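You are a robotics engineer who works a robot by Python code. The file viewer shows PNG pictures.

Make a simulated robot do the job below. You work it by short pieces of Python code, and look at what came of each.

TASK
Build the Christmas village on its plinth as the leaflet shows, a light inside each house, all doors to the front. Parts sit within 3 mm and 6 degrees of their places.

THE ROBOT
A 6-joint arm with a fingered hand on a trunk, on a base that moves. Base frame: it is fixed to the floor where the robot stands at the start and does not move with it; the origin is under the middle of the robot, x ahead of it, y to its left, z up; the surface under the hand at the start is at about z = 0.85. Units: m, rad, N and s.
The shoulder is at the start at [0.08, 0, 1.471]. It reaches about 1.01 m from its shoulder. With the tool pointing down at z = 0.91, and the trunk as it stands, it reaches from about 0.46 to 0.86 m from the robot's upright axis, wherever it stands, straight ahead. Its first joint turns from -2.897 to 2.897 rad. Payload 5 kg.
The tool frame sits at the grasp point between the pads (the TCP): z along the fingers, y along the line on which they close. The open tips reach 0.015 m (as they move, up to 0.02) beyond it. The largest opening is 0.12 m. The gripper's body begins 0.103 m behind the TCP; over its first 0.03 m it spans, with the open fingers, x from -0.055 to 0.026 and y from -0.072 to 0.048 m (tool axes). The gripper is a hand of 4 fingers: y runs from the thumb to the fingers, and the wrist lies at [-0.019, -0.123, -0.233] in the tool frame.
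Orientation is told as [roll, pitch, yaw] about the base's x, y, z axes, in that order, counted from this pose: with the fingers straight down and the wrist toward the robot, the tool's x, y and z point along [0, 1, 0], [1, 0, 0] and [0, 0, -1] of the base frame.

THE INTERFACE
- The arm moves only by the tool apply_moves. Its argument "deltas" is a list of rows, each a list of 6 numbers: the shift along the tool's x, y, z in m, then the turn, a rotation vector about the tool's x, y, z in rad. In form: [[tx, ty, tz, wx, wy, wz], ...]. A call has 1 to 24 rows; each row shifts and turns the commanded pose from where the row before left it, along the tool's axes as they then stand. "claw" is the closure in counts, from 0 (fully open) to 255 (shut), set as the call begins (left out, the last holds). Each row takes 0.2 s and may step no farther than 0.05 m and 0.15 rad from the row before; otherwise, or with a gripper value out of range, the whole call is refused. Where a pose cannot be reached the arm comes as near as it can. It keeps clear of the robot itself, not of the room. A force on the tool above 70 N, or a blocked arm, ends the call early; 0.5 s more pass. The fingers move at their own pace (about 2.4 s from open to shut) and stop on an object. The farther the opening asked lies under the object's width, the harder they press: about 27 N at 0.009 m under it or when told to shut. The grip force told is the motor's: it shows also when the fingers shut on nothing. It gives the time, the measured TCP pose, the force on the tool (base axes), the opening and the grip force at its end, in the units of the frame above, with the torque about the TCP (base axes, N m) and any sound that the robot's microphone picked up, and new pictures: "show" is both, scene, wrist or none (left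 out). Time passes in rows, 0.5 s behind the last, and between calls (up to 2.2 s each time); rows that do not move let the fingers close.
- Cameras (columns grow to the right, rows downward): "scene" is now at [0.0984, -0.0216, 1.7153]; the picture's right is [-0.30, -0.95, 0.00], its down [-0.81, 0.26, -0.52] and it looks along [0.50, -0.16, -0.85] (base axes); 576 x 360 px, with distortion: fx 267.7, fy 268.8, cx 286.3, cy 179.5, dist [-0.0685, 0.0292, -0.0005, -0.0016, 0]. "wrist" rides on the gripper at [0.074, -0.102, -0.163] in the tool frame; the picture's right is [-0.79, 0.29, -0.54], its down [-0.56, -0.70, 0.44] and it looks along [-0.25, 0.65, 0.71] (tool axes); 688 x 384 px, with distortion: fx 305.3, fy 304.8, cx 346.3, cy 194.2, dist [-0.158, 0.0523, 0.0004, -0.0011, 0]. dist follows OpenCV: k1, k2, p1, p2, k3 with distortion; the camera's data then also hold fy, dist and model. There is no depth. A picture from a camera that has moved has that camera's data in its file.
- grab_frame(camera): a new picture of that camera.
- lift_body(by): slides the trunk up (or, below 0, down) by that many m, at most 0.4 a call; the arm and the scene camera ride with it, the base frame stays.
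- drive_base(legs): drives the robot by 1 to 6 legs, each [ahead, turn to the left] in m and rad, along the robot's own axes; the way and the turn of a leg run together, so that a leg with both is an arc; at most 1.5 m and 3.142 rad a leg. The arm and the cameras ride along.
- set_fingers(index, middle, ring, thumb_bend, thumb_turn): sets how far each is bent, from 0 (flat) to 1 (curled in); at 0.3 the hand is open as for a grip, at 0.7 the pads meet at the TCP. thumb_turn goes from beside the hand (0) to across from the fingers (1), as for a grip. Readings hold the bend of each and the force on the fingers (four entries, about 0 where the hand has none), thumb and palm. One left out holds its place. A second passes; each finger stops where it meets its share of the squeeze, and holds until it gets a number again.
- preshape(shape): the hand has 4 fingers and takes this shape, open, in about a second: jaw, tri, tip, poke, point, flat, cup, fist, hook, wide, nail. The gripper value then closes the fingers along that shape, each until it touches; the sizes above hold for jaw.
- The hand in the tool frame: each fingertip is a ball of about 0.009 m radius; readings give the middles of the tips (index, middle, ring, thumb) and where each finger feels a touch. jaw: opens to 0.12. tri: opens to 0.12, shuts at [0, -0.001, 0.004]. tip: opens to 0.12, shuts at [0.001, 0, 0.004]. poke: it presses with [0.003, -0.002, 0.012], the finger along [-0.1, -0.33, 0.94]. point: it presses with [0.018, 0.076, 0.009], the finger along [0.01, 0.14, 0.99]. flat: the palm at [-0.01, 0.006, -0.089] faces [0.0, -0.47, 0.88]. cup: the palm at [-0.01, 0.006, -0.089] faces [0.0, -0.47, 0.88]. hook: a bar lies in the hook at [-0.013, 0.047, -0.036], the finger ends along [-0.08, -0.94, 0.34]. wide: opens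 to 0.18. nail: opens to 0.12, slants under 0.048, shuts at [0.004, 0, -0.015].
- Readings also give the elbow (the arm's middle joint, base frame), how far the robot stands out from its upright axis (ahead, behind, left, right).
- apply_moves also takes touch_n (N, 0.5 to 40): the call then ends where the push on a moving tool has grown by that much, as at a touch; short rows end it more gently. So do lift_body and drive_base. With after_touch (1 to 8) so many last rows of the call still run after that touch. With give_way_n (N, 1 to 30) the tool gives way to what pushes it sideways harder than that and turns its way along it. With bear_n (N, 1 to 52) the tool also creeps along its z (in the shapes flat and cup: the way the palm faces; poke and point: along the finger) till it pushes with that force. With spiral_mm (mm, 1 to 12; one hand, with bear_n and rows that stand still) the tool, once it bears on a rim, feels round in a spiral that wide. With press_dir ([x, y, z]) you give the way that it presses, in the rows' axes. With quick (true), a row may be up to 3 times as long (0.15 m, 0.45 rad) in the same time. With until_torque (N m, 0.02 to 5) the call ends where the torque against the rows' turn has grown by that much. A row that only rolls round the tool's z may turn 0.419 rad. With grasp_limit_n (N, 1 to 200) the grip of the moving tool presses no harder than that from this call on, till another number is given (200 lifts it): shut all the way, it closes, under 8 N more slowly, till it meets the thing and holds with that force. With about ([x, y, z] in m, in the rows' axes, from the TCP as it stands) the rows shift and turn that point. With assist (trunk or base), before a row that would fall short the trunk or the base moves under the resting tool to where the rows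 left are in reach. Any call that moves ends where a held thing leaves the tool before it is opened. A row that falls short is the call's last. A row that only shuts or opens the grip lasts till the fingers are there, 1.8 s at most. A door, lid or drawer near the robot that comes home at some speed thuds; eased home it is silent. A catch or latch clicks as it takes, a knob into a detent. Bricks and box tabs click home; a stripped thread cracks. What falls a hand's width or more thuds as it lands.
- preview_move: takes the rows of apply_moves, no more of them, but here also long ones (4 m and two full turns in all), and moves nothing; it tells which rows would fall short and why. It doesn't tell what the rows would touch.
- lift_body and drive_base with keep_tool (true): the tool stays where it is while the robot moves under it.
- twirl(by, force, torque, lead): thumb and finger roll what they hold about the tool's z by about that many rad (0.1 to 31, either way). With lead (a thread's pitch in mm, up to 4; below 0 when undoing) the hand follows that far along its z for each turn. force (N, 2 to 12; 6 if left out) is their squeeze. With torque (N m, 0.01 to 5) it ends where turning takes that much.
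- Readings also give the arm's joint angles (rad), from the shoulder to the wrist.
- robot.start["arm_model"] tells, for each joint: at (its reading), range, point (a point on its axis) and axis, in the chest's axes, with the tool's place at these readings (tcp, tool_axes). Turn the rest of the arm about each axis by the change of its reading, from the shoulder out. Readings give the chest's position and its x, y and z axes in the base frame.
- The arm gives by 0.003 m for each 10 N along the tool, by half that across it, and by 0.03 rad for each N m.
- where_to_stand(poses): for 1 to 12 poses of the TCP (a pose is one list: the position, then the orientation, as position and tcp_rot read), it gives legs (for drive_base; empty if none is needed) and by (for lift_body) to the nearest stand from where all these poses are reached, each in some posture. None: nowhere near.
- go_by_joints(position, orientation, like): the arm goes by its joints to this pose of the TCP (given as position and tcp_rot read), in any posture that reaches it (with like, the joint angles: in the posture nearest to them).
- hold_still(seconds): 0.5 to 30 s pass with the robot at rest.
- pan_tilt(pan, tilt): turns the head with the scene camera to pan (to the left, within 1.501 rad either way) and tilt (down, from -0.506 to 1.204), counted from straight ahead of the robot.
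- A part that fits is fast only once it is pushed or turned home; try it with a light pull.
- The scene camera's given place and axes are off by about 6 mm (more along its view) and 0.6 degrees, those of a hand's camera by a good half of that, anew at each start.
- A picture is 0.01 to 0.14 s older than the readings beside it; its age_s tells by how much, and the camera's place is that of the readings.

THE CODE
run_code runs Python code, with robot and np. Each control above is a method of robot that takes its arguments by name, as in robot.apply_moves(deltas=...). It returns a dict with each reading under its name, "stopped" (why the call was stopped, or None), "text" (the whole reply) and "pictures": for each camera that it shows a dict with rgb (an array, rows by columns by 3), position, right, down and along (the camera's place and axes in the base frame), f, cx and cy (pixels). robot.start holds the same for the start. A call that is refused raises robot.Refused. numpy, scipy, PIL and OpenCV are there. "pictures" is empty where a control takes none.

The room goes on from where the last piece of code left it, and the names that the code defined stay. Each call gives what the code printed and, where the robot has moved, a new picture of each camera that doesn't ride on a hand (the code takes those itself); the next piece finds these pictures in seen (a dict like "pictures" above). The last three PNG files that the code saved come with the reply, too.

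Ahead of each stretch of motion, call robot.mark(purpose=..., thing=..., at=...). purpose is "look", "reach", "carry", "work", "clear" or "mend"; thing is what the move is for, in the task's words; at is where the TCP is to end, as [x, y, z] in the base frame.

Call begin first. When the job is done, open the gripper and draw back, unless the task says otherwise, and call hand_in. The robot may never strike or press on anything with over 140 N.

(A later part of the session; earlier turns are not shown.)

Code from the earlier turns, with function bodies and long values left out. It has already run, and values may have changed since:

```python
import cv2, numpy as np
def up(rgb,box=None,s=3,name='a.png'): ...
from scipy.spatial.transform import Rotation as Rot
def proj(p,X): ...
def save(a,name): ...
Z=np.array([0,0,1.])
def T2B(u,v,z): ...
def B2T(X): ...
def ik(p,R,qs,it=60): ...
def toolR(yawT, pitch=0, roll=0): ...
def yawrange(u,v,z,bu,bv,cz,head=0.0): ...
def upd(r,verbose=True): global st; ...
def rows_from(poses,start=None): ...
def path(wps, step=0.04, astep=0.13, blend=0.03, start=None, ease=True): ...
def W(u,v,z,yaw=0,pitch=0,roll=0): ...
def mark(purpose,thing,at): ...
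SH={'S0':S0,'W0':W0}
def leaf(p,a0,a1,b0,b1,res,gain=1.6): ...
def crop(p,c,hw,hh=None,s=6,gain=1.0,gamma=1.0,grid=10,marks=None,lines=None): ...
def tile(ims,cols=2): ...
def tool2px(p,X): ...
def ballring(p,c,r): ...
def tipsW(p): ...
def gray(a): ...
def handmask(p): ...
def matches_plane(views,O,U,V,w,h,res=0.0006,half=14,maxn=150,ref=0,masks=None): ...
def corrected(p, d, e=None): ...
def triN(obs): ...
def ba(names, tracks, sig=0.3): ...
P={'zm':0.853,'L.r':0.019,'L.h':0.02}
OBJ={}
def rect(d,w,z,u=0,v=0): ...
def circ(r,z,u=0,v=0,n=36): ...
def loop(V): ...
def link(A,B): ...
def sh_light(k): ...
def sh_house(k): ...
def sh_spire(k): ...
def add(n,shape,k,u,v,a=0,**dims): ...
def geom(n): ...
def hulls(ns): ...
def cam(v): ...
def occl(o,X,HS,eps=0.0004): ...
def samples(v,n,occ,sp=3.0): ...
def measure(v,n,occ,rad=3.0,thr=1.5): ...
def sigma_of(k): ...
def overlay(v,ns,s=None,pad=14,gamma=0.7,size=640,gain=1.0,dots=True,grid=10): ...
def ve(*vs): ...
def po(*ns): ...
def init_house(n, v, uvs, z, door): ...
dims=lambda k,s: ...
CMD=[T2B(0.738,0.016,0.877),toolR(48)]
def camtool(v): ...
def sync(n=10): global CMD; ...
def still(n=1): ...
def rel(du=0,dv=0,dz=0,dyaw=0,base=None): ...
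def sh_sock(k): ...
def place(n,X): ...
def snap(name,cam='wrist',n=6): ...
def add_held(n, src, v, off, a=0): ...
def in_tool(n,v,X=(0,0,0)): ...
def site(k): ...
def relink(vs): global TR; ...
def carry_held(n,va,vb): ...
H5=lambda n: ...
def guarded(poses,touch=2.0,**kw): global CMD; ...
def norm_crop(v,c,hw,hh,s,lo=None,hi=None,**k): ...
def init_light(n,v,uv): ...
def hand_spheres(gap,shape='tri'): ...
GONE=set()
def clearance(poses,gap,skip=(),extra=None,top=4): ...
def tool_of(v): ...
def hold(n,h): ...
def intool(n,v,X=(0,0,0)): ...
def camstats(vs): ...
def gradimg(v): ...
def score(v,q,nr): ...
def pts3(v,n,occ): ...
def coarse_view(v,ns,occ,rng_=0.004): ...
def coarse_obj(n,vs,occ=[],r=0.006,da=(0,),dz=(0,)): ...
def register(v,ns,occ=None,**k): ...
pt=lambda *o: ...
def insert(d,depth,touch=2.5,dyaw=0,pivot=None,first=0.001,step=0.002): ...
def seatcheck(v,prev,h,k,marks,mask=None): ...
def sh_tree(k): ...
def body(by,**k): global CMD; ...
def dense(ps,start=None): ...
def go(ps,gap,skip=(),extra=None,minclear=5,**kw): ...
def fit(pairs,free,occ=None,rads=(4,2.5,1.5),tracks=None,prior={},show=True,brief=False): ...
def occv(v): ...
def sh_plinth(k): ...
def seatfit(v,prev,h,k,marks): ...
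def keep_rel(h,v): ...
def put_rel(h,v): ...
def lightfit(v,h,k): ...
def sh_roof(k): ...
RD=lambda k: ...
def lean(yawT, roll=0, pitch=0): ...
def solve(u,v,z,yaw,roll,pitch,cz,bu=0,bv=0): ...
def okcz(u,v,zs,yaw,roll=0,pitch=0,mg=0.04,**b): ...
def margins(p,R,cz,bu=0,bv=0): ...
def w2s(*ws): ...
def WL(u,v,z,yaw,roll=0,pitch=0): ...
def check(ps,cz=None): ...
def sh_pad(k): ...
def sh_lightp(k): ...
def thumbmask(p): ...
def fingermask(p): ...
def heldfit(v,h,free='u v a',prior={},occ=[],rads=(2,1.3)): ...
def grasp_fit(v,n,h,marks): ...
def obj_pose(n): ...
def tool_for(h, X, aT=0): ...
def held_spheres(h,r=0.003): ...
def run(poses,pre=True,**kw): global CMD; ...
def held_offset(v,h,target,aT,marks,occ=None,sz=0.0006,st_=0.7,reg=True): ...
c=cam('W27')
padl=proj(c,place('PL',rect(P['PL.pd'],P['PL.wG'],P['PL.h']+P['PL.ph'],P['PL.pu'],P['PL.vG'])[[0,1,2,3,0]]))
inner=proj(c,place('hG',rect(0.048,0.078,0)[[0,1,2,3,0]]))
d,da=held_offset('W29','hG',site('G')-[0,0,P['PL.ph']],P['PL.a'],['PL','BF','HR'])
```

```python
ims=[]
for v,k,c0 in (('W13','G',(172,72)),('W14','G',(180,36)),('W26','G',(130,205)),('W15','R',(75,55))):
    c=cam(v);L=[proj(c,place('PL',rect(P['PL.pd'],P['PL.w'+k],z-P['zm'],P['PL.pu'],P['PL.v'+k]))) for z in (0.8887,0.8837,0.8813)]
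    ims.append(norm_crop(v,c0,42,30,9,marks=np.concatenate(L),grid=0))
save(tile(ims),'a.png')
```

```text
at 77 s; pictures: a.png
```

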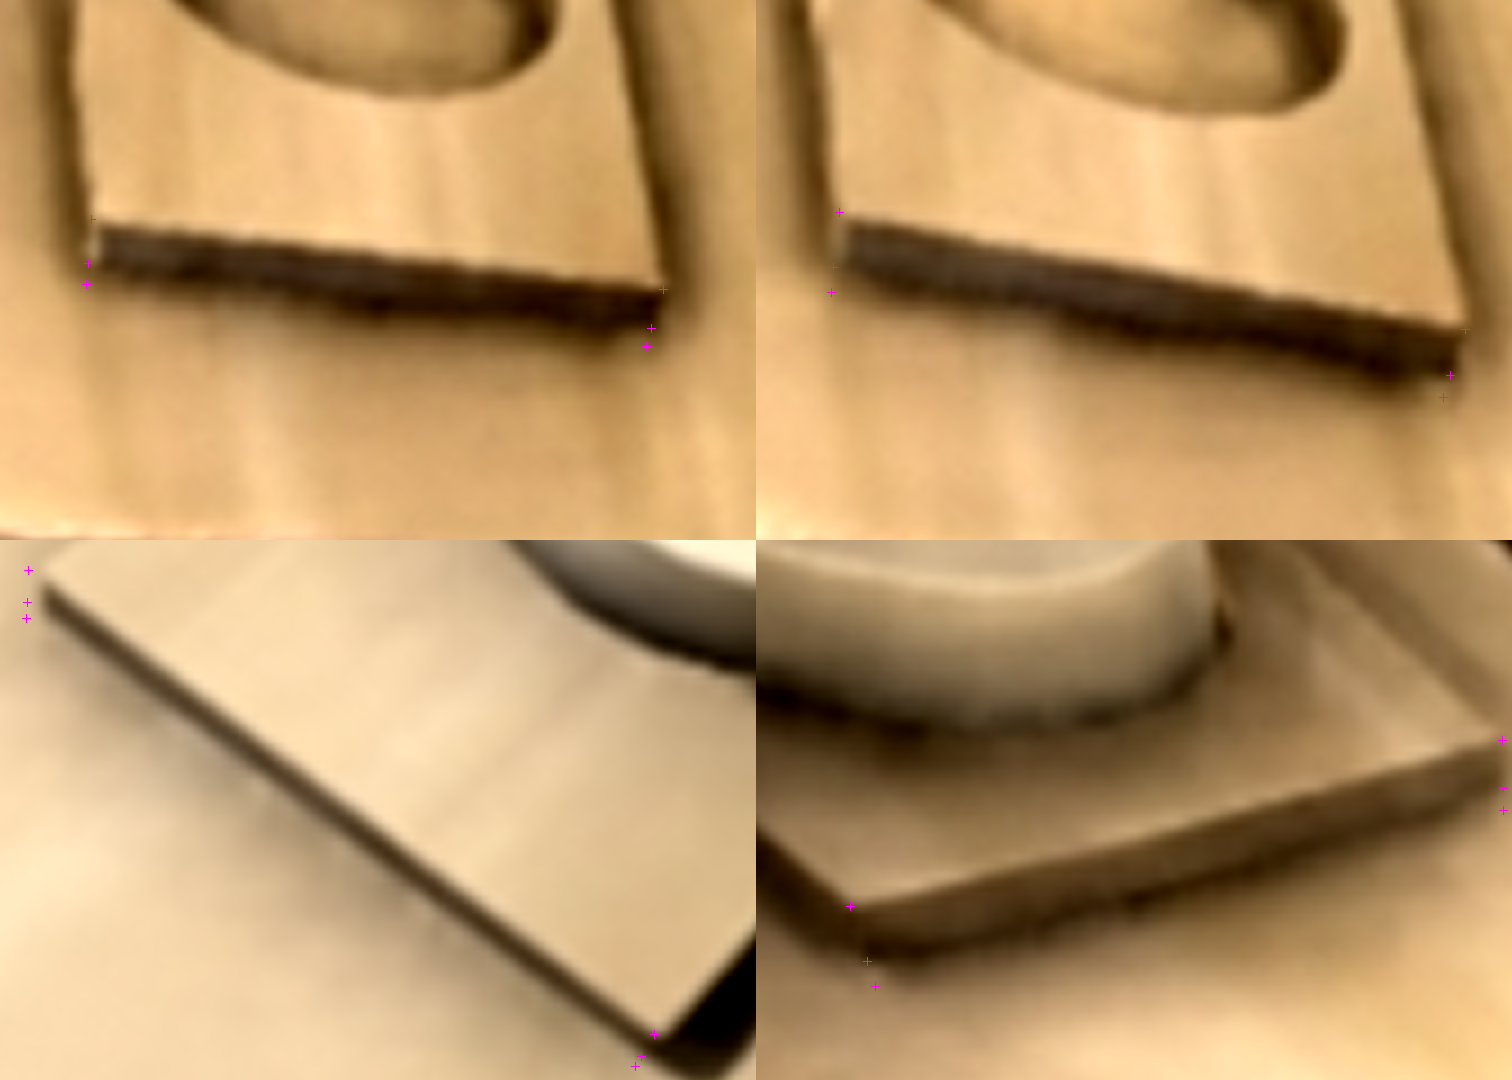

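```python
ZP=0.8837
def placed(n,src,k,z):
    OBJ[n]=OBJ[src];P[n+'.u'],P[n+'.v'],_=B2T(site(k));P[n+'.a']=P['PL.a'];P[n+'.z']=z
def release(thing,claw,dz=0.035):
    up1=rel(dz=dz);mark('clear',thing,up1[0]);return run(still(1)+path([up1],step=0.02),claw=claw)
placed('PG','HG','G',ZP)
r=release('green house',40)
snap('W30');register('W30',['PL','BF','HR'])
fit([('W30','PG')],po('PG')+['PG.z'],rads=(2,1.3));print(B2T(site('G')))
gR=WL(P['HR.u'],P['HR.v'],0.955,P['HR.a']);print(check([gR,WL(P['HR.u'],P['HR.v'],0.916,P['HR.a'])]))
ps=path([WL(0.55,-0.175,0.995,-82,5),WL(0.72,-0.153,0.98,-62,0),gR])
mark('reach','red house',T2B(P['HR.u'],P['HR.v'],0.916))
r=go(ps,0.09,claw=97)
def pregrasp(v,marks):
    snap(v);register(v,marks);tp,tR=tool_of(v);err=B2T(tp-CMD[0]);print('tool error',np.round(err*1000,2),np.round(np.degrees(Rot.from_matrix(tR@CMD[1].T).as_rotvec()),2));up(SH[v]['rgb'],None,2,'a.png');return err
err=pregrasp('W31',['HR'])
```

```text
t 79.4 T [ 0.4896 -0.1829  0.9829] rpyT [ -6.88  -0.11 -89.55] F [-0.3, -0.5, -1.2] tq [0.01, 0.01, -0.02] gap 0.1002 grip 0.1 ff [0.0, 0.0, 0.0, 0.0, 0.0, 0.0] chest 1.5305 stopped: None {}
coarse W30 [-0.5 -1.   0. ] 4.8
W30.e0=-0.72(0.26) W30.e1=-0.37(0.35) W30.e2=0.05(0.22) W30.e3=0.12(1.06) W30.e4=0.40(1.00) W30.e5=1.38(0.93)
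W30/PL:n140,0.14 W30/BF:n51,0.19 W30/HR:n89,0.17
PG.u=492.11(0.15) PG.v=-181.63(0.18) PG.a=-0.22(0.15) PG.z=883.35(0.32)
W30/PG:n249,0.15
[ 0.4923251  -0.1812992   0.88867767]
(0.733, 0.0519)
rows 8 clear [('PG', 15), ('HR', 18), ('L4p', 50), ('L3p', 60)] ik (0.195, 0.0725)
t 81.5 T [ 0.7332 -0.1505  0.955 ] rpyT [-6.000e-02  1.700e-01 -6.055e+01] F [0.0, 0.3, 0.4] tq [0.01, -0.02, -0.04] gap 0.0746 grip 0.0 ff [0.0, 0.1, 0.0, 0.0, 0.0, 0.0] chest 1.5305 stopped: None {}
coarse W31 [0.  0.5 2. ] 4.37
W31.e0=0.31(0.31) W31.e1=0.22(0.31) W31.e2=1.15(0.44) W31.e3=-0.19(1.25) W31.e4=0.64(1.27) W31.e5=-0.17(1.39)
W31/HR:n183,0.23
tool error [-0.84 -1.17 -0.05] [-0.    0.11 -0.02]
at 81 s; pictures: scene, a.png
```

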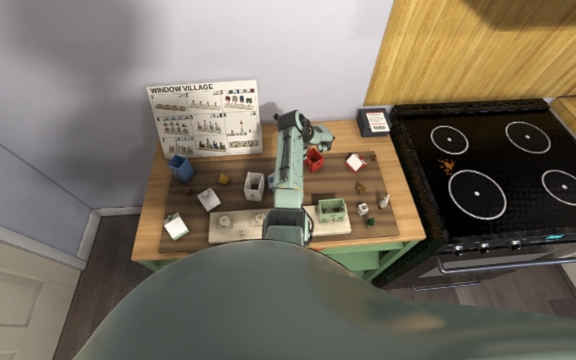

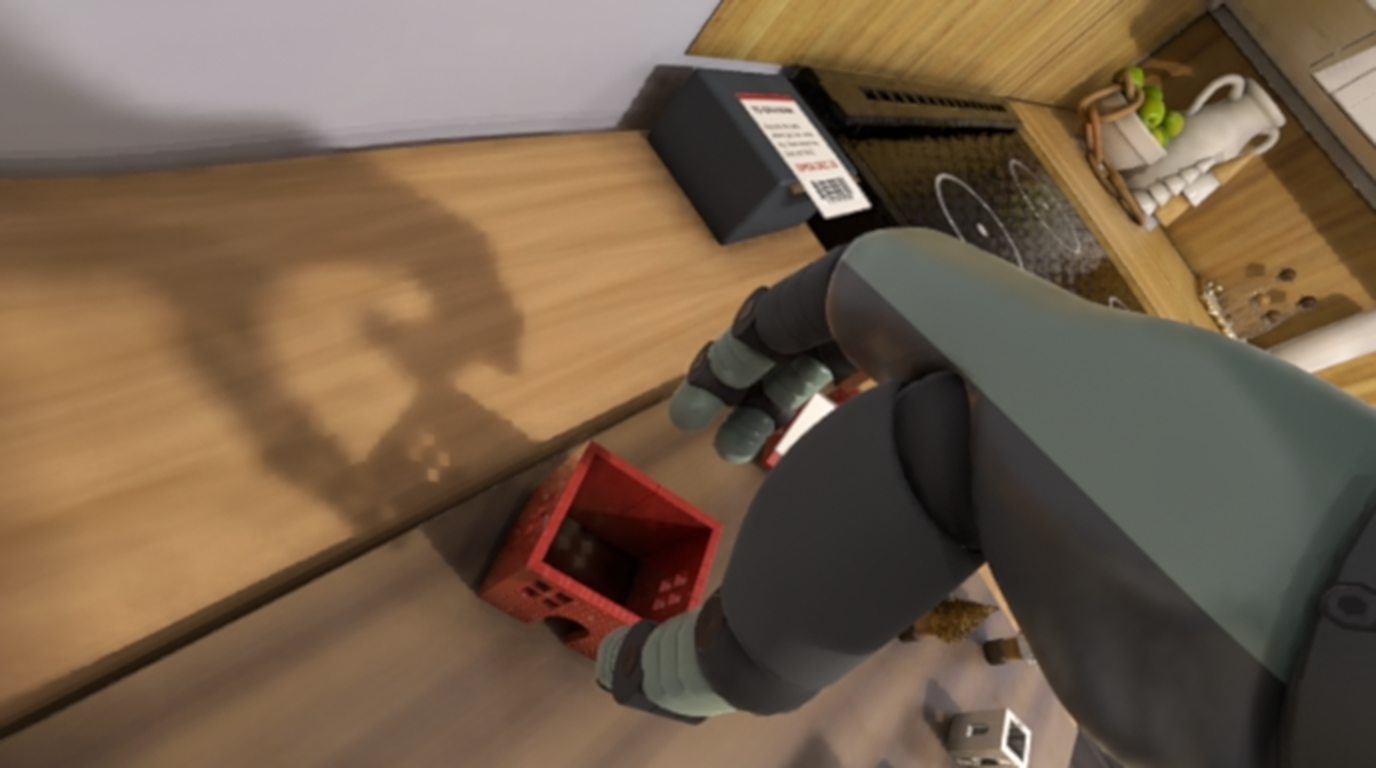

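```python
save(crop(SH['W31'],(403,76),42,s=10,grid=0),'c.png')
P['HR.w']=0.066;P['HR.d']=0.056
fit([(v,'HR') for v in ('W12','W13','W14','W22','W23','W24','W27','W30','W31')]+[('W31','BF')],po('HR')+dims('HR','dwht')+ve('W31'),rads=(2,1.3),occ=lambda v:['HR']+(['HG'] if int(v[1:])<26 else []))
err=B2T(tool_of('W31')[0]-CMD[0]);print(err*1000)
def descend_close(g,force,touch=3,n=3):
    r=guarded(path([g],step=0.005,ease=False),touch)
    assert not r['stopped']
    r=run(still(n),claw=255,grasp_limit_n=force);print(r['fingertips'],r.get('touch'));return r
r=descend_close(WL(P['HR.u']-0.6*err[0],P['HR.v']-0.6*err[1],0.9158,P['HR.a']),12)
snap('W32');grasp_fit('W32','HR','hR',['BF','HR'])
SH['W32']['heldmode']=True;save(overlay('W32',['hR'],size=800),'a.png');SH['W32']['heldmode']=False
```

```text
HR.u=733.87(0.12) HR.v=-151.20(0.08) HR.a=-60.67(0.11) HR.d=55.94(0.13) HR.w=65.68(0.22) HR.h=59.16(0.09) HR.t=4.14(0.08)
W12/HR:n98,0.25 W13/HR:n103,0.27 W14/HR:n104,0.25 W22/HR:n112,0.29 W23/HR:n111,0.27 W24/HR:n99,0.31 W27/HR:n81,0.17 W30/HR:n90,0.14 W31/HR:n186,0.18 W31/BF:n39,0.22
[-0.28062415 -0.62787664  0.36004095]
t 83.5 T [ 0.7356 -0.152   0.9148] rpyT [ 6.000e-02  1.700e-01 -6.055e+01] F [-0.4, 0.3, 0.3] tq [0.0, 0.01, 0.01] gap 0.0746 grip 0.1 ff [0.0, 0.1, 0.0, 0.1, 0.0, 0.0] chest 1.5305 stopped: None {}
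[[0.0111, 0.0462, 0.0047], [-0.0104, 0.0454, 0.004], [-0.0326, -0.0075, -0.0647], [0.0003, -0.0473, 0.0038]] None
t 85.6 T [ 0.7356 -0.1519  0.9147] rpyT [  0.11   0.   -60.61] F [0.5, 0.0, 0.9] tq [0.01, -0.02, 0.04] gap 0.0498 grip 12.3 ff [6.0, 5.2, 0.0, 0.0, 11.0, 0.0] chest 1.5305 stopped: None {}
[[0.012, 0.0329, 0.0049], [-0.0116, 0.0329, 0.0035], [-0.0333, -0.0068, -0.0734], [0.0, -0.0367, 0.0046]] [[0.0103, 0.0266, 0.0053], [-0.0118, 0.0274, 0.0037], None, [0.0, -0.029, 0.0031]]
coarse W32 [ 0.  -0.5 -1. ] 3.68
W32.e0=-0.33(0.27) W32.e1=-0.37(0.27) W32.e2=-0.25(0.47) W32.e3=-0.67(1.18) W32.e4=0.81(1.18) W32.e5=0.64(1.18)
W32/BF:n18,0.32 W32/HR:n119,0.18
HR.u=733.85(0.10) HR.v=-151.19(0.12) HR.a=-60.46(0.25)
W32/HR:n161,0.16
in tool [-0.0005 -0.0028  0.053 ]
at 86 s; pictures: scene, c.png, a.png
```

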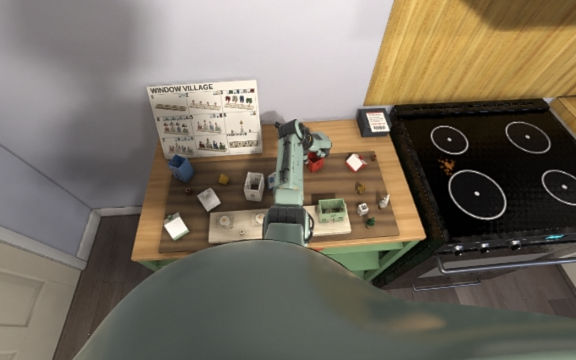

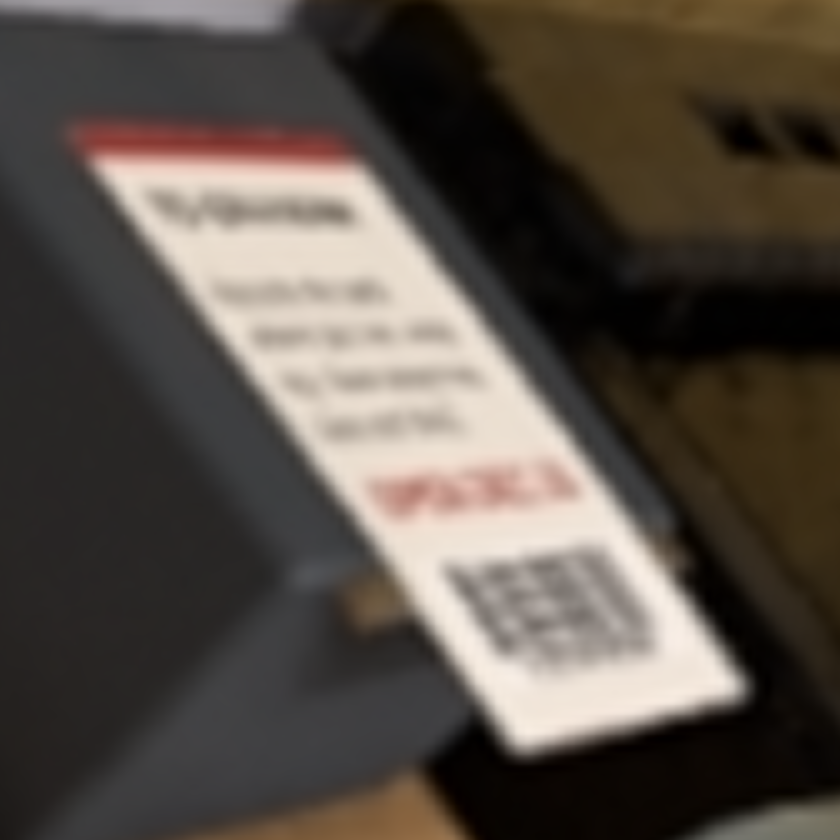

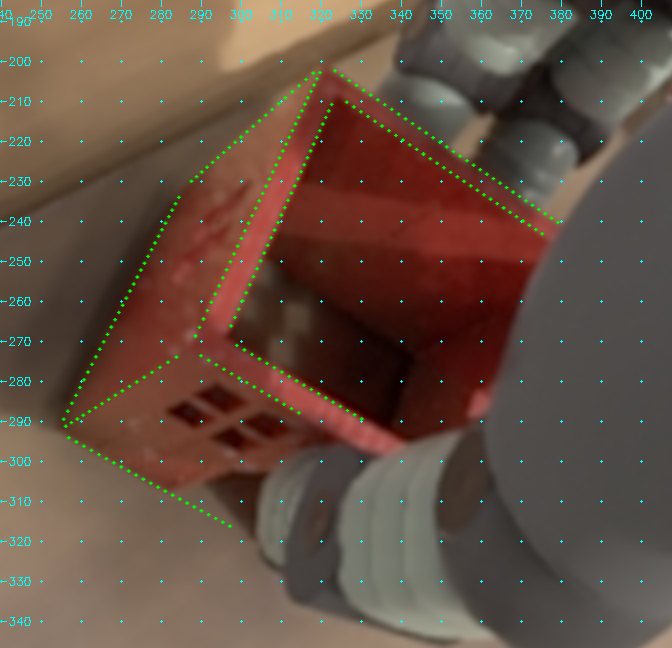

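```python
def above(g,dz): return (g[0]+[0,0,dz],g[1])
goal=tool_for('hR',site('R')+[0,0,0.004],P['PL.a'])
ps=path([rel(dz=0.05),WL(0.69,-0.10,1.015,-50),WL(0.51,0.17,1.015,-4),above(goal,0.04),goal],step=0.036,blend=0.022)
mark('carry','red house',goal[0]-[0,0,0.009])
r=go(ps,0.056,skip=['pR'],extra=held_spheres('hR'),minclear=4);print(r['fingertips'])
snap('W33');up(SH['W33']['rgb'],None,2,'b.png')
d,da=held_offset('W33','hR',site('R'),P['PL.a'],['PL','RG','RW','HB','t1','pW','L2p'])
def showheld(v,ns,name='a.png',**k):
    SH[v]['heldmode']=True;save(overlay(v,ns,**{'size':900,**k}),name);SH[v]['heldmode']=False
showheld('W33',['hR','pR'],pad=25)
```

```text
rows 16 clear [('L1p', 9), ('PL', 11), ('HW', 23), ('t1', 24)] ik (0.472, 0.0621)
t 89.2 T [0.4989 0.1948 0.9467] rpyT [ 0.17 -0.06 -0.51] F [0.1, 0.5, -0.6] tq [0.01, -0.04, 0.02] gap 0.0488 grip 11.4 ff [5.6, 5.5, 0.0, 0.1, 11.1, 0.0] chest 1.5306 stopped: None {}
[[0.012, 0.0329, 0.0049], [-0.0104, 0.0331, 0.0046], [-0.0337, -0.0045, -0.0783], [0.0, -0.0367, 0.0046]]
coarse W33 [1. 0. 0.] 4.62
W33.e0=0.75(0.26) W33.e1=-0.46(0.26) W33.e2=-0.33(0.13) W33.e3=-1.50(0.90) W33.e4=0.96(0.95) W33.e5=-0.25(0.53)
W33/PL:n176,0.16 W33/RG:n216,0.39 W33/RW:n126,0.26 W33/HB:n76,0.15 W33/t1:n34,0.15 W33/pW:n30,0.12 W33/L2p:n22,0.10
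hR.u=495.87(0.43) hR.v=194.07(0.20) hR.a=-0.53(0.27) hR.z=893.70(0.45) hR.tx=-0.51(0.19) hR.ty=-0.36(0.28)
W33/hR:n164,0.23
target minus part [-1.95  0.24 -5.02] turn 0.29 tilt fix about u,v [0.51 0.36]
at 89 s; pictures: scene, b.png, a.png
```

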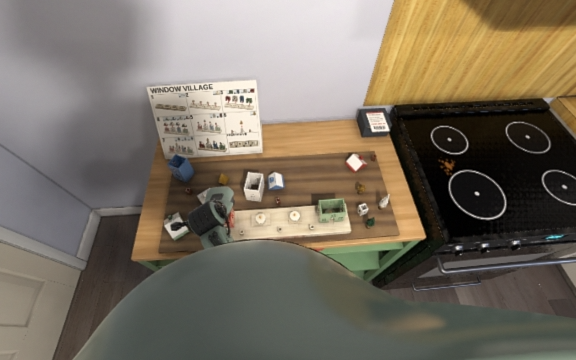

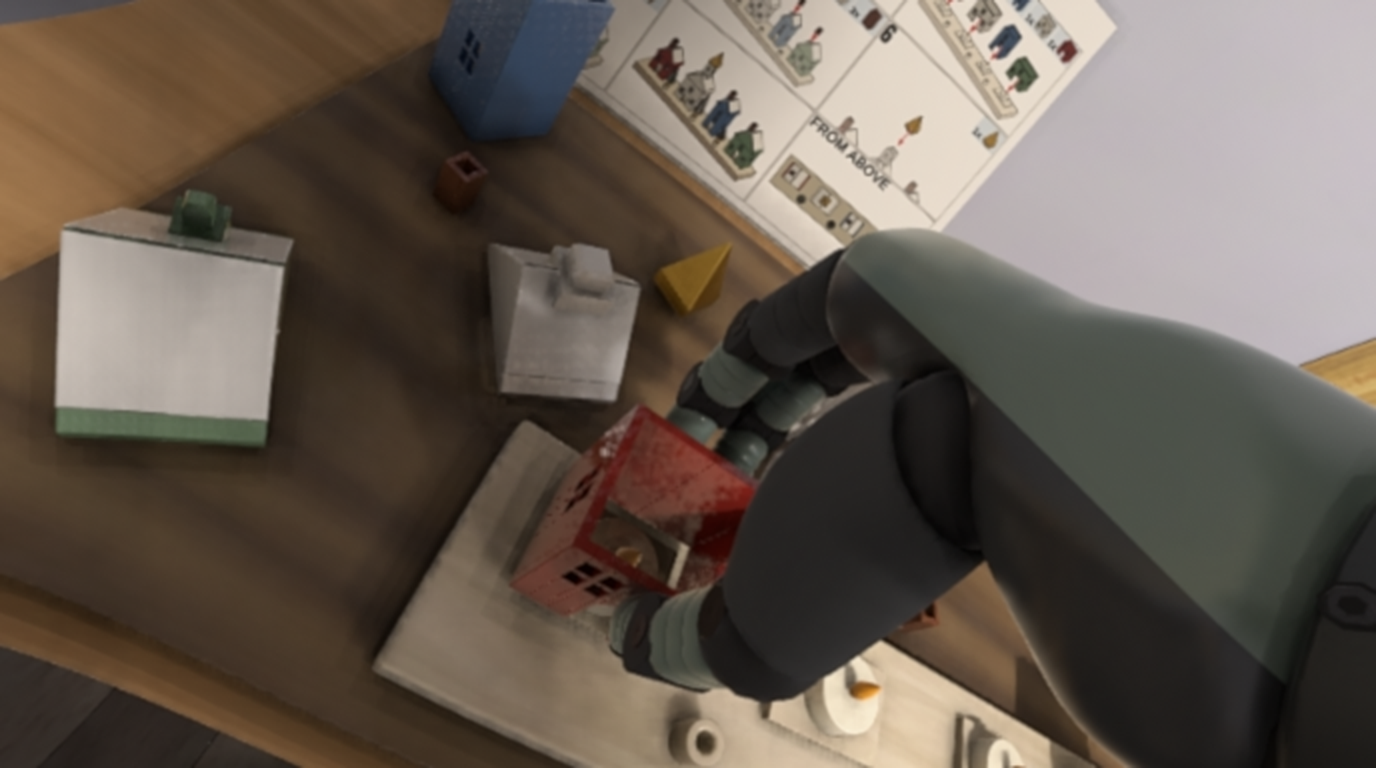

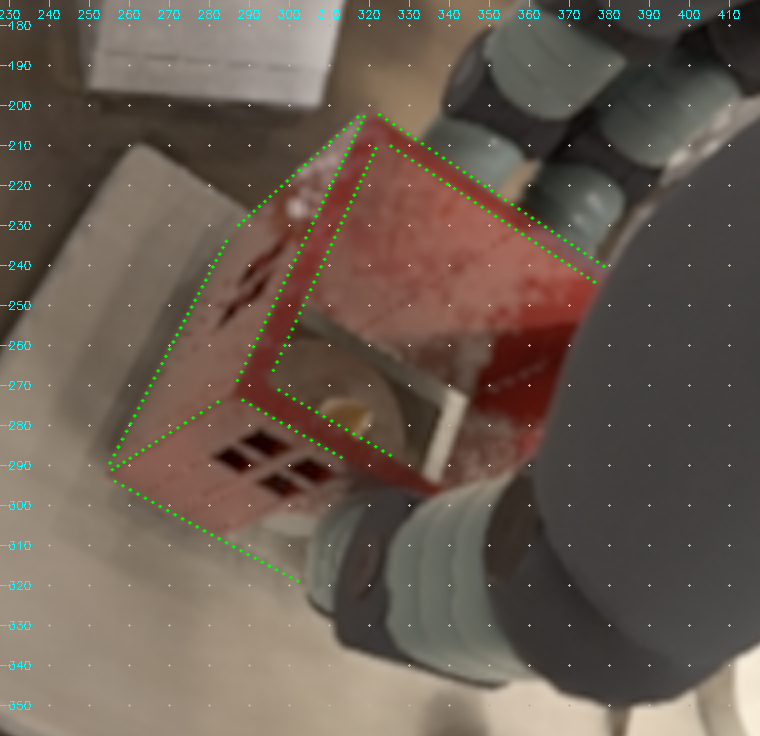

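```python
def sitez(k,z=ZP): s=site(k).copy();s[2]=z;return s
r=insert(d,0.015,touch=4,dyaw=da,first=0.001)
snap('W34');d,da=held_offset('W34','hR',sitez('R'),P['PL.a'],['PL','RG','RW','HB','t1','pW','L2p'])
showheld('W34',['hR'],pad=25)
```

```text
t 91.2 T [0.4956 0.1956 0.9372] rpyT [0.11 0.06 0.12] F [0.7, 0.2, -1.0] tq [0.02, 0.04, 0.03] gap 0.0488 grip 12.6 ff [5.9, 5.8, 0.0, 0.0, 11.4, 0.0] chest 1.5305 stopped: stopped in row 7: the force on the tool changed by as much as was asked; the commanded pose now lies on the row's line, as far along as the tool got {}
sync [0.4952 0.1947 0.9367] vs old [ 0.38 -0.28  6.05] [-0.02  0.05  0.03] rms 0.88
[[0.012, 0.0329, 0.0049], [-0.0104, 0.0331, 0.0046], [-0.0337, -0.0045, -0.0783], [-0.0008, -0.0364, 0.0038]] [[0.0107, 0.0265, 0.0049], [-0.0115, 0.0279, 0.0041], None, [-0.0011, -0.0285, 0.0042]]
coarse W34 [0. 1. 0.] 4.66
W34.e0=0.11(0.25) W34.e1=0.37(0.24) W34.e2=-0.17(0.13) W34.e3=-2.29(0.86) W34.e4=-0.36(0.94) W34.e5=0.67(0.50)
W34/PL:n185,0.13 W34/RG:n209,0.19 W34/RW:n134,0.30 W34/HB:n71,0.15 W34/t1:n36,0.19 W34/pW:n33,0.15 W34/L2p:n24,0.26
hR.u=493.61(0.44) hR.v=194.65(0.21) hR.a=0.51(0.28) hR.z=884.86(0.45) hR.tx=-0.04(0.20) hR.ty=-0.17(0.29)
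W34/hR:n165,0.24
target minus part [ 0.3  -0.33 -1.16] turn -0.75 tilt fix about u,v [0.04 0.17]
at 91 s; pictures: scene, a.png
```

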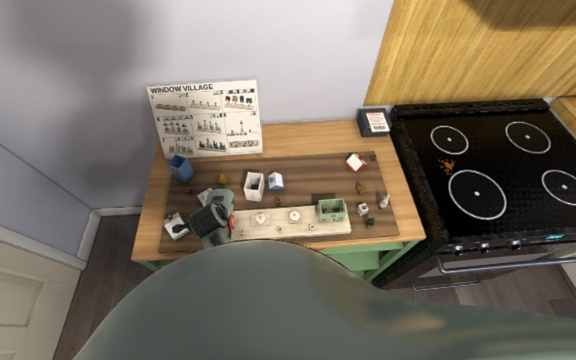

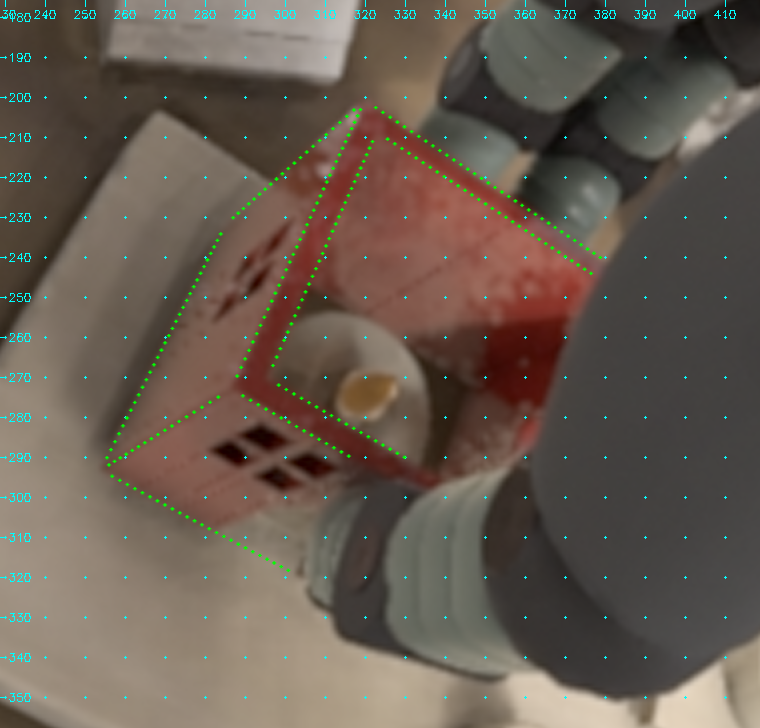

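```python
placed('PR','HR','R',ZP)
r=release('red house',97)
snap('W35');register('W35',['PL','RG','RW','HB','t1'])
fit([('W35','PR')],po('PR')+['PR.z'],rads=(2,1.3));print(B2T(site('R')))
gW=WL(P['HW.u'],P['HW.v'],0.972,P['HW.a']+90,10)
ps=path([WL(0.52,0.17,0.99,-3,3),WL(0.61,0.095,0.992,-11,9),gW],step=0.03)
mark('reach','white house',T2B(P['HW.u'],P['HW.v'],0.934))
r=go(ps,0.09,claw=54)
err=pregrasp('W36',['HW','SP','RW','PR','PL','C3'])
```

```text
t 93.3 T [0.4956 0.1938 0.9708] rpyT [ 0.06 -0.06  0.12] F [0.4, 1.3, 0.0] tq [-0.03, 0.05, -0.02] gap 0.0756 grip 0.1 ff [0.1, 0.1, 0.0, 0.1, 0.0, 0.1] chest 1.5305 stopped: None {}
coarse W35 [-0.5  0.5  0. ] 4.83
W35.e0=-0.66(0.30) W35.e1=0.53(0.28) W35.e2=0.51(0.16) W35.e3=-0.96(0.83) W35.e4=-0.29(1.02) W35.e5=-0.35(0.56)
W35/PL:n192,0.17 W35/RG:n202,0.58 W35/RW:n122,0.24 W35/HB:n111,0.20 W35/t1:n35,0.20
PR.u=493.52(0.29) PR.v=194.34(0.17) PR.a=0.29(0.29) PR.z=884.34(0.56)
W35/PR:n179,0.21
[0.49391554 0.19431747 0.88867767]
rows 8 clear [('PR', 15), ('HW', 15), ('L1p', 41), ('RB', 49)] ik (0.546, 0.1984)
t 95.3 T [0.6218 0.086  0.9732] rpyT [-10.03  -0.   -12.31] F [0.1, -0.1, 0.8] tq [0.01, 0.01, -0.03] gap 0.0966 grip 0.1 ff [0.0, 0.0, 0.0, 0.1, 0.0, 0.2] chest 1.5306 stopped: None {}
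coarse W36 [0.  0.5 0. ] 5.25
W36.e0=-0.22(0.24) W36.e1=0.49(0.24) W36.e2=-0.06(0.16) W36.e3=-1.00(0.87) W36.e4=0.67(1.04) W36.e5=-0.32(0.76)
W36/HW:n239,0.13 W36/SP:n83,0.35 W36/RW:n205,0.39 W36/PL:n158,0.41
tool error [ 0.08  0.07 -0.47] [-0.14  0.01 -0.2 ]
at 95 s; pictures: scene, a.png
```

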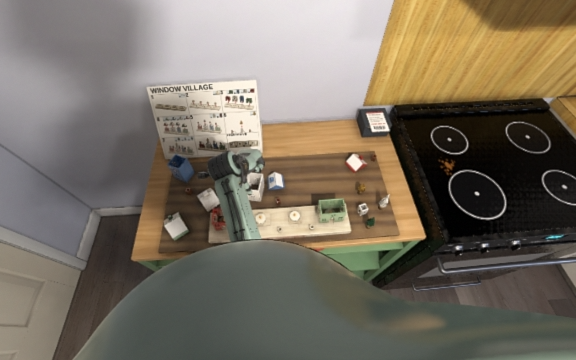

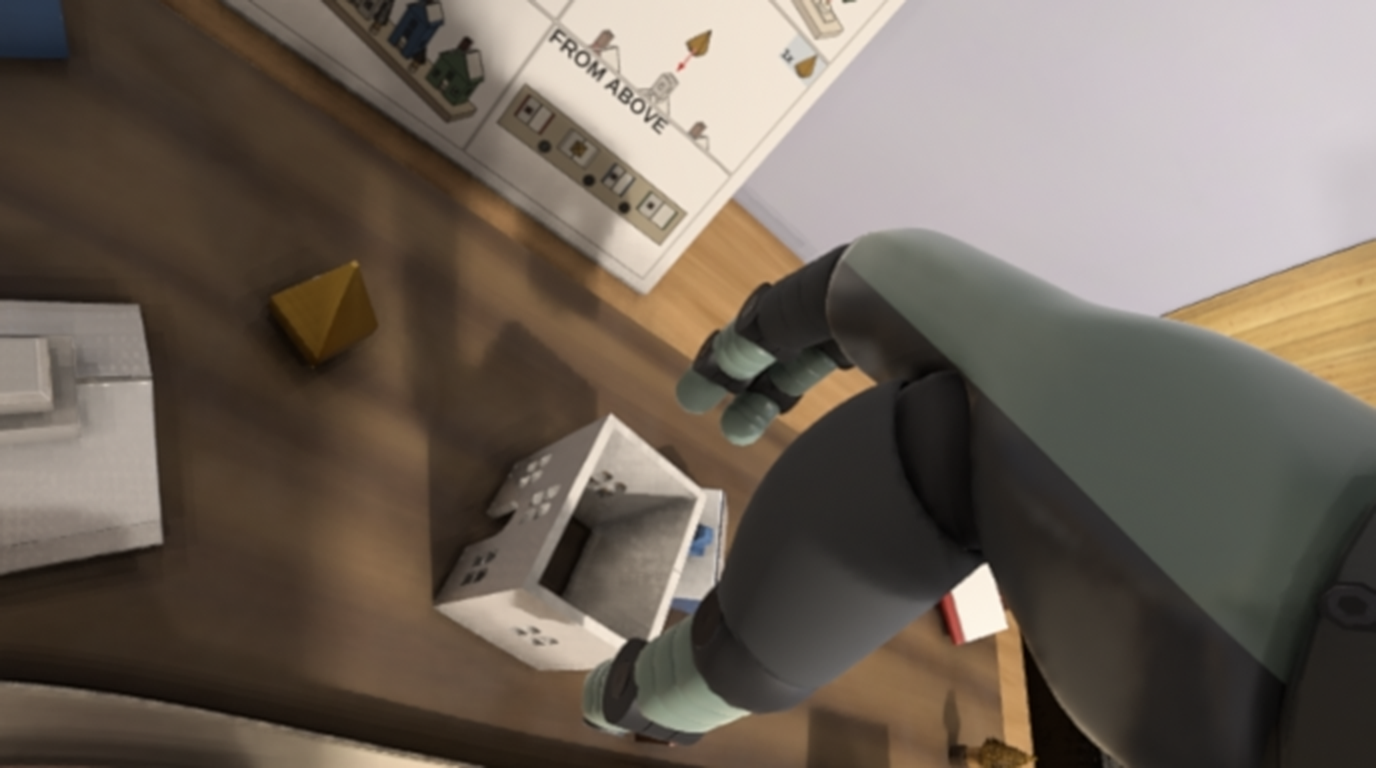

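```python
r=descend_close(WL(P['HW.u'],P['HW.v'],0.9335,P['HW.a']+90,10),12)
assert 0.066<r['finger_gap']<0.078
snap('W37');grasp_fit('W37','HW','hW',['SP','RW','PL','HW'])
showheld('W37',['hW'],'c.png',pad=20)
goal=tool_for('hW',site('W')+[0,0,0.004],P['PL.a']);g0=B2T(CMD[0])
ps=path([WL(g0[0],g0[1],0.98,-10,10),WL(0.585,0.078,1.003,35,10),WL(0.505,0.067,1.003,85,10),above(goal,0.036),goal],step=0.028,astep=0.145,blend=0.02)
mark('carry','white house',goal[0]-[0,0,0.009])
r=go(ps,0.076,skip=['pW'],extra=held_spheres('hW'),minclear=4);print(r['fingertips'])
snap('W38');up(SH['W38']['rgb'],None,2,'b.png')
d,da=held_offset('W38','hW',site('W'),P['PL.a'],['PL','RG','PR','t1','t2','pB'])
showheld('W38',['hW','pW'],pad=25)
```

```text
t 97.4 T [0.6224 0.0847 0.9327] rpyT [-10.08  -0.06 -12.2 ] F [0.1, -0.4, -0.5] tq [-0.02, 0.04, -0.04] gap 0.0966 grip 0.1 ff [0.1, 0.1, 0.0, 0.1, 0.0, 0.0] chest 1.5305 stopped: None {}
[[0.0112, 0.0555, 0.0044], [-0.0114, 0.0552, 0.0051], [-0.0334, -0.0077, -0.0663], [0.0003, -0.0576, 0.0041]] None
t 99.7 T [0.6224 0.0846 0.9325] rpyT [-10.08  -0.06 -12.2 ] F [0.4, 0.2, -0.1] tq [-0.03, -0.05, -0.03] gap 0.0718 grip 12.2 ff [5.9, 5.0, 0.0, 0.0, 11.1, 0.0] chest 1.5305 stopped: None {}
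[[0.0111, 0.0452, 0.0048], [-0.0111, 0.0443, 0.0043], [-0.0326, -0.008, -0.0717], [-0.0006, -0.0453, 0.0039]] [[0.0117, 0.0382, 0.0046], [-0.0113, 0.0391, 0.0046], None, [0.0, -0.0383, 0.0042]]
coarse W37 [0.5 0.5 0. ] 4.78
W37.e0=0.14(0.21) W37.e1=0.31(0.22) W37.e2=-0.16(0.15) W37.e3=0.20(0.89) W37.e4=1.01(1.12) W37.e5=-2.36(0.95)
W37/SP:n89,0.53 W37/RW:n232,0.31 W37/PL:n164,0.54 W37/HW:n149,0.28
HW.u=621.34(0.11) HW.v=85.94(0.08) HW.a=-101.96(0.15)
W37/HW:n197,0.15
in tool [ 0.0138 -0.0014  0.0696]
rows 16 clear [('L2p', 10), ('PL', 11), ('RB', 14), ('t1', 24)] ik (0.162, 0.1851)
t 103.3 T [0.495  0.0684 0.9627] rpyT [-9.91 -0.23 89.39] F [0.0, -0.5, -2.6] tq [0.03, 0.0, 0.01] gap 0.0718 grip 12.0 ff [5.8, 5.1, 0.1, 0.0, 10.8, 0.0] chest 1.5305 stopped: None {}
[[0.0117, 0.045, 0.0047], [-0.0111, 0.0443, 0.0043], [-0.033, -0.0036, -0.0784], [-0.0006, -0.0453, 0.0039]]
coarse W38 [-0.5 -1.  -1. ] 4.87
W38.e0=-0.37(0.31) W38.e1=-1.02(0.29) W38.e2=-0.46(0.24) W38.e3=-0.53(0.89) W38.e4=-0.29(1.00) W38.e5=1.18(0.88)
W38/PL:n231,0.15 W38/RG:n75,0.55 W38/PR:n90,0.33 W38/t1:n40,0.14 W38/t2:n40,0.30
hW.u=492.19(0.19) hW.v=67.54(0.21) hW.a=-0.40(0.15) hW.z=891.41(0.29) hW.tx=-0.29(0.16) hW.ty=-0.29(0.13)
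W38/hW:n201,0.09
target minus part [ 1.19 -0.17 -2.73] turn 0.16 tilt fix about u,v [0.29 0.29]
at 103 s; pictures: scene, c.png, b.png, a.png
```

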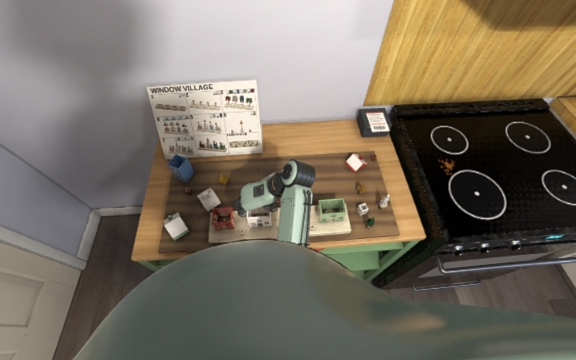

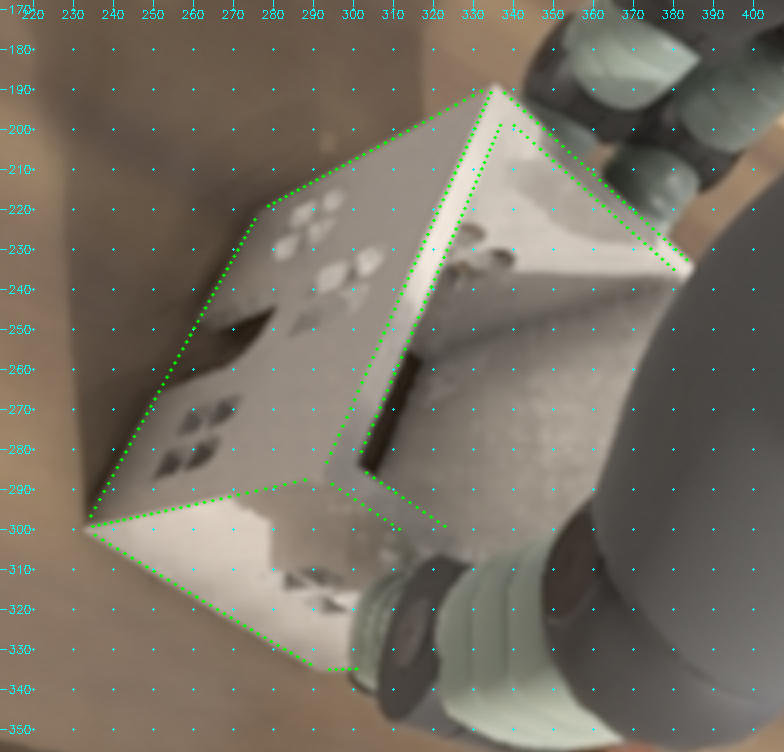

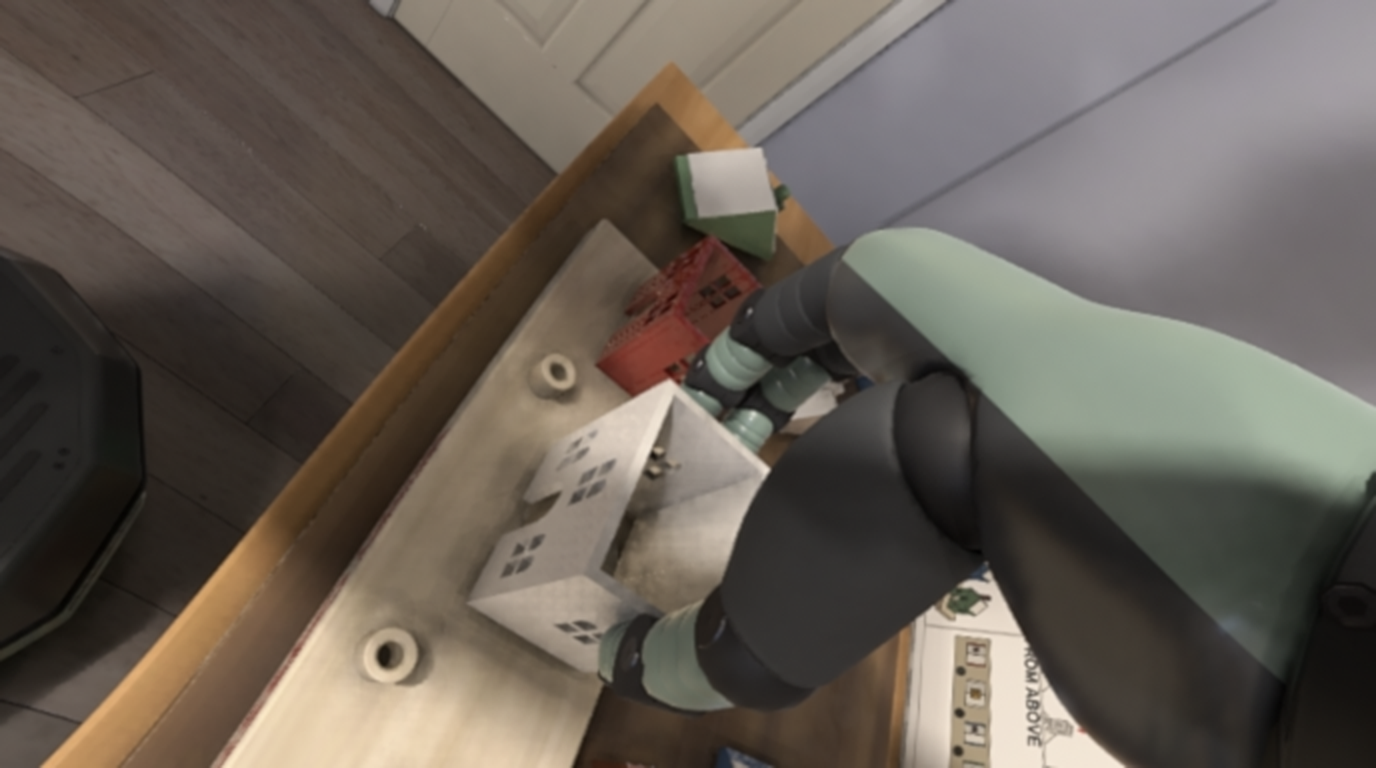

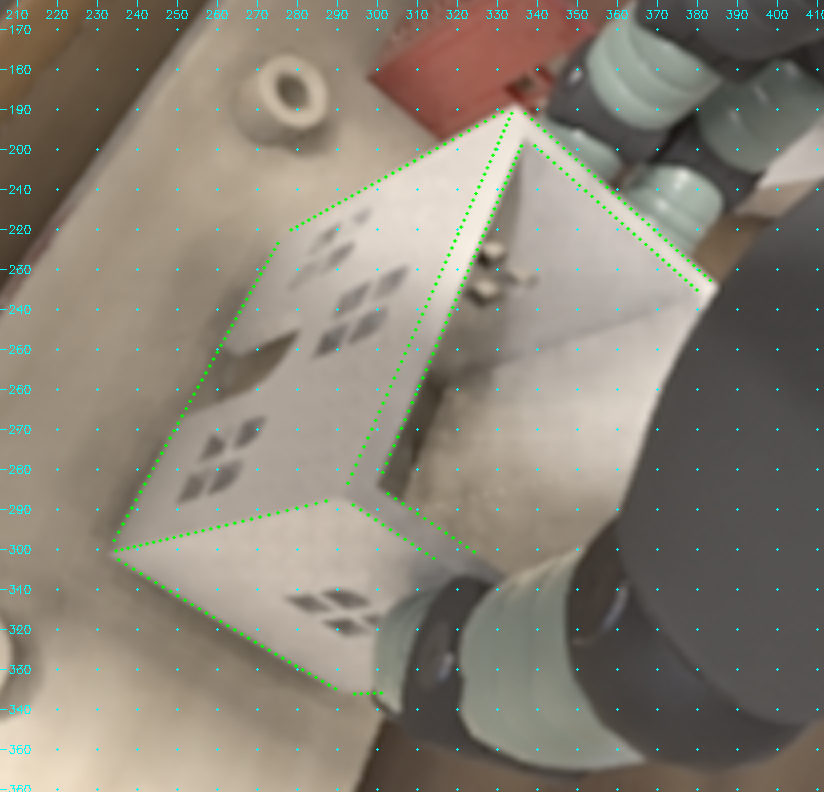

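```python
r=insert(d,0.013,touch=4,dyaw=0,first=0.0005)
snap('W39');d,da=held_offset('W39','hW',sitez('W'),P['PL.a'],['PL','RG','PR','t1','t2'])
showheld('W39',['hW'],pad=25)
```

```text
t 105.4 T [0.4962 0.0681 0.9548] rpyT [-9.91 -0.11 89.39] F [0.7, -0.9, -1.5] tq [-0.06, 0.01, 0.03] gap 0.0712 grip 12.3 ff [5.9, 5.4, 0.0, 0.0, 11.4, 0.0] chest 1.5305 stopped: stopped in row 8: the force on the tool changed by as much as was asked; the commanded pose now lies on the row's line, as far along as the tool got {}
sync [0.4961 0.0687 0.9544] vs old [0.13 0.32 3.79] [-0.09  0.05  0.03] rms 0.93
[[0.011, 0.0435, 0.0047], [-0.0123, 0.0445, 0.0044], [-0.033, -0.0036, -0.0784], [0.0017, -0.0461, 0.0037]] [[0.0111, 0.0377, 0.005], [-0.0114, 0.038, 0.0041], None, [0.0009, -0.0385, 0.0032]]
coarse W39 [ 0.5 -0.5  1. ] 4.8
W39.e0=0.26(0.31) W39.e1=-0.64(0.28) W39.e2=0.61(0.23) W39.e3=-0.60(0.88) W39.e4=0.83(1.00) W39.e5=0.59(0.87)
W39/PL:n226,0.11 W39/RG:n76,0.60 W39/PR:n91,0.31 W39/t1:n40,0.10 W39/t2:n40,0.27
hW.u=493.56(0.19) hW.v=67.33(0.21) hW.a=-1.01(0.15) hW.z=884.03(0.29) hW.tx=-0.14(0.16) hW.ty=0.09(0.13)
W39/hW:n202,0.09
target minus part [-0.18  0.04 -0.33] turn 0.77 tilt fix about u,v [ 0.14 -0.09]
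at 105 s; pictures: scene, a.png
```

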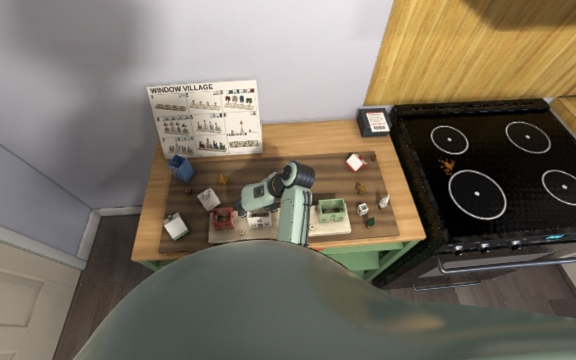

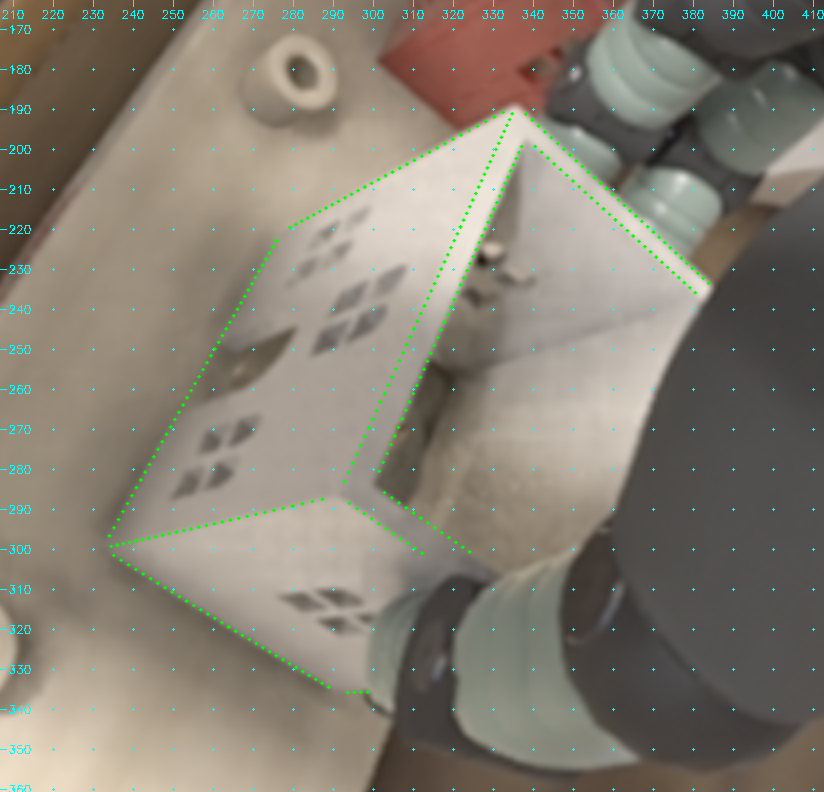

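```python
placed('PW','HW','W',ZP)
r=release('white house',54)
snap('W40');register('W40',['PL','RG','PR','t1','t2'])
fit([('W40','PW')],po('PW')+['PW.z'],rads=(2,1.3));print(B2T(site('W')))
fit([(v,'HB') for v in ('W0','W1','W4','W5','W6','W33','W34','W35')],po('HB')+dims('HB','dwht'),rads=(2,1.3),occ=['HB'])
for ro in (14,16,18):
    print(ro,okcz(P['HB.u'],P['HB.v'],(0.951,),P['HB.a']+90,ro),[check([WL(0.493,-0.055,z,90,ro)],cz) for z in (0.973,1.016) for cz in (1.555,)])
ro=16;gB=WL(P['HB.u'],P['HB.v'],0.99+0.19,P['HB.a']+90,ro)
ps=path([WL(0.58,0.17,1.05,40,12),gB],step=0.04,astep=0.145);print(len(ps),check(ps),clearance(dense(ps),0.09))
print(clearance([above(gB,-z) for z in (0.1,0.19,0.229)],0.075,skip=['HB']),check([above(gB,-0.229)],1.3405))
```

```text
t 107.5 T [0.4967 0.0699 0.9897] rpyT [-9.91 -0.11 89.27] F [0.4, -0.1, 0.1] tq [0.0, 0.0, 0.04] gap 0.097 grip 0.2 ff [0.1, 0.0, 0.1, 0.0, 0.0, 0.0] chest 1.5305 stopped: None {}
coarse W40 [ 0. -1. -1.] 5.14
W40.e0=-0.20(0.34) W40.e1=-0.77(0.32) W40.e2=-0.65(0.26) W40.e3=-0.04(0.89) W40.e4=-0.20(1.00) W40.e5=0.04(0.90)
W40/PL:n220,0.12 W40/RG:n76,0.44 W40/PR:n73,0.49 W40/t1:n40,0.13 W40/t2:n40,0.23
PW.u=493.78(0.18) PW.v=67.75(0.17) PW.a=-0.93(0.17) PW.z=883.17(0.33)
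W40/PW:n241,0.17
[0.49337801 0.0673686  0.88867767]
HB.u=722.90(0.09) HB.v=372.93(0.10) HB.a=-118.26(0.14) HB.d=55.74(0.17) HB.w=55.83(0.12) HB.h=95.08(0.15) HB.t=4.07(0.10)
W0/HB:n128,0.17 W1/HB:n242,0.11 W4/HB:n67,0.17 W5/HB:n71,0.13 W6/HB:n67,0.14 W33/HB:n75,0.15 W34/HB:n71,0.13 W35/HB:n110,0.19
14 (1.1, 1.39) [(0.134, 0.1971), (0.042, 0.2235)]
16 (1.1, 1.36) [(0.154, 0.2016), (0.063, 0.2284)]
18 (1.1, 1.32) [(0.175, 0.2059), (0.084, 0.2329)]
16 (0.214, 0.0187) [('PW', 14), ('PR', 31), ('L2p', 57), ('L1p', 58)]
[('C3', 48), ('leaflet', 70), ('RW', 111), ('RG', 123)] (0.382, 0.0112)
at 108 s; pictures: scene
```

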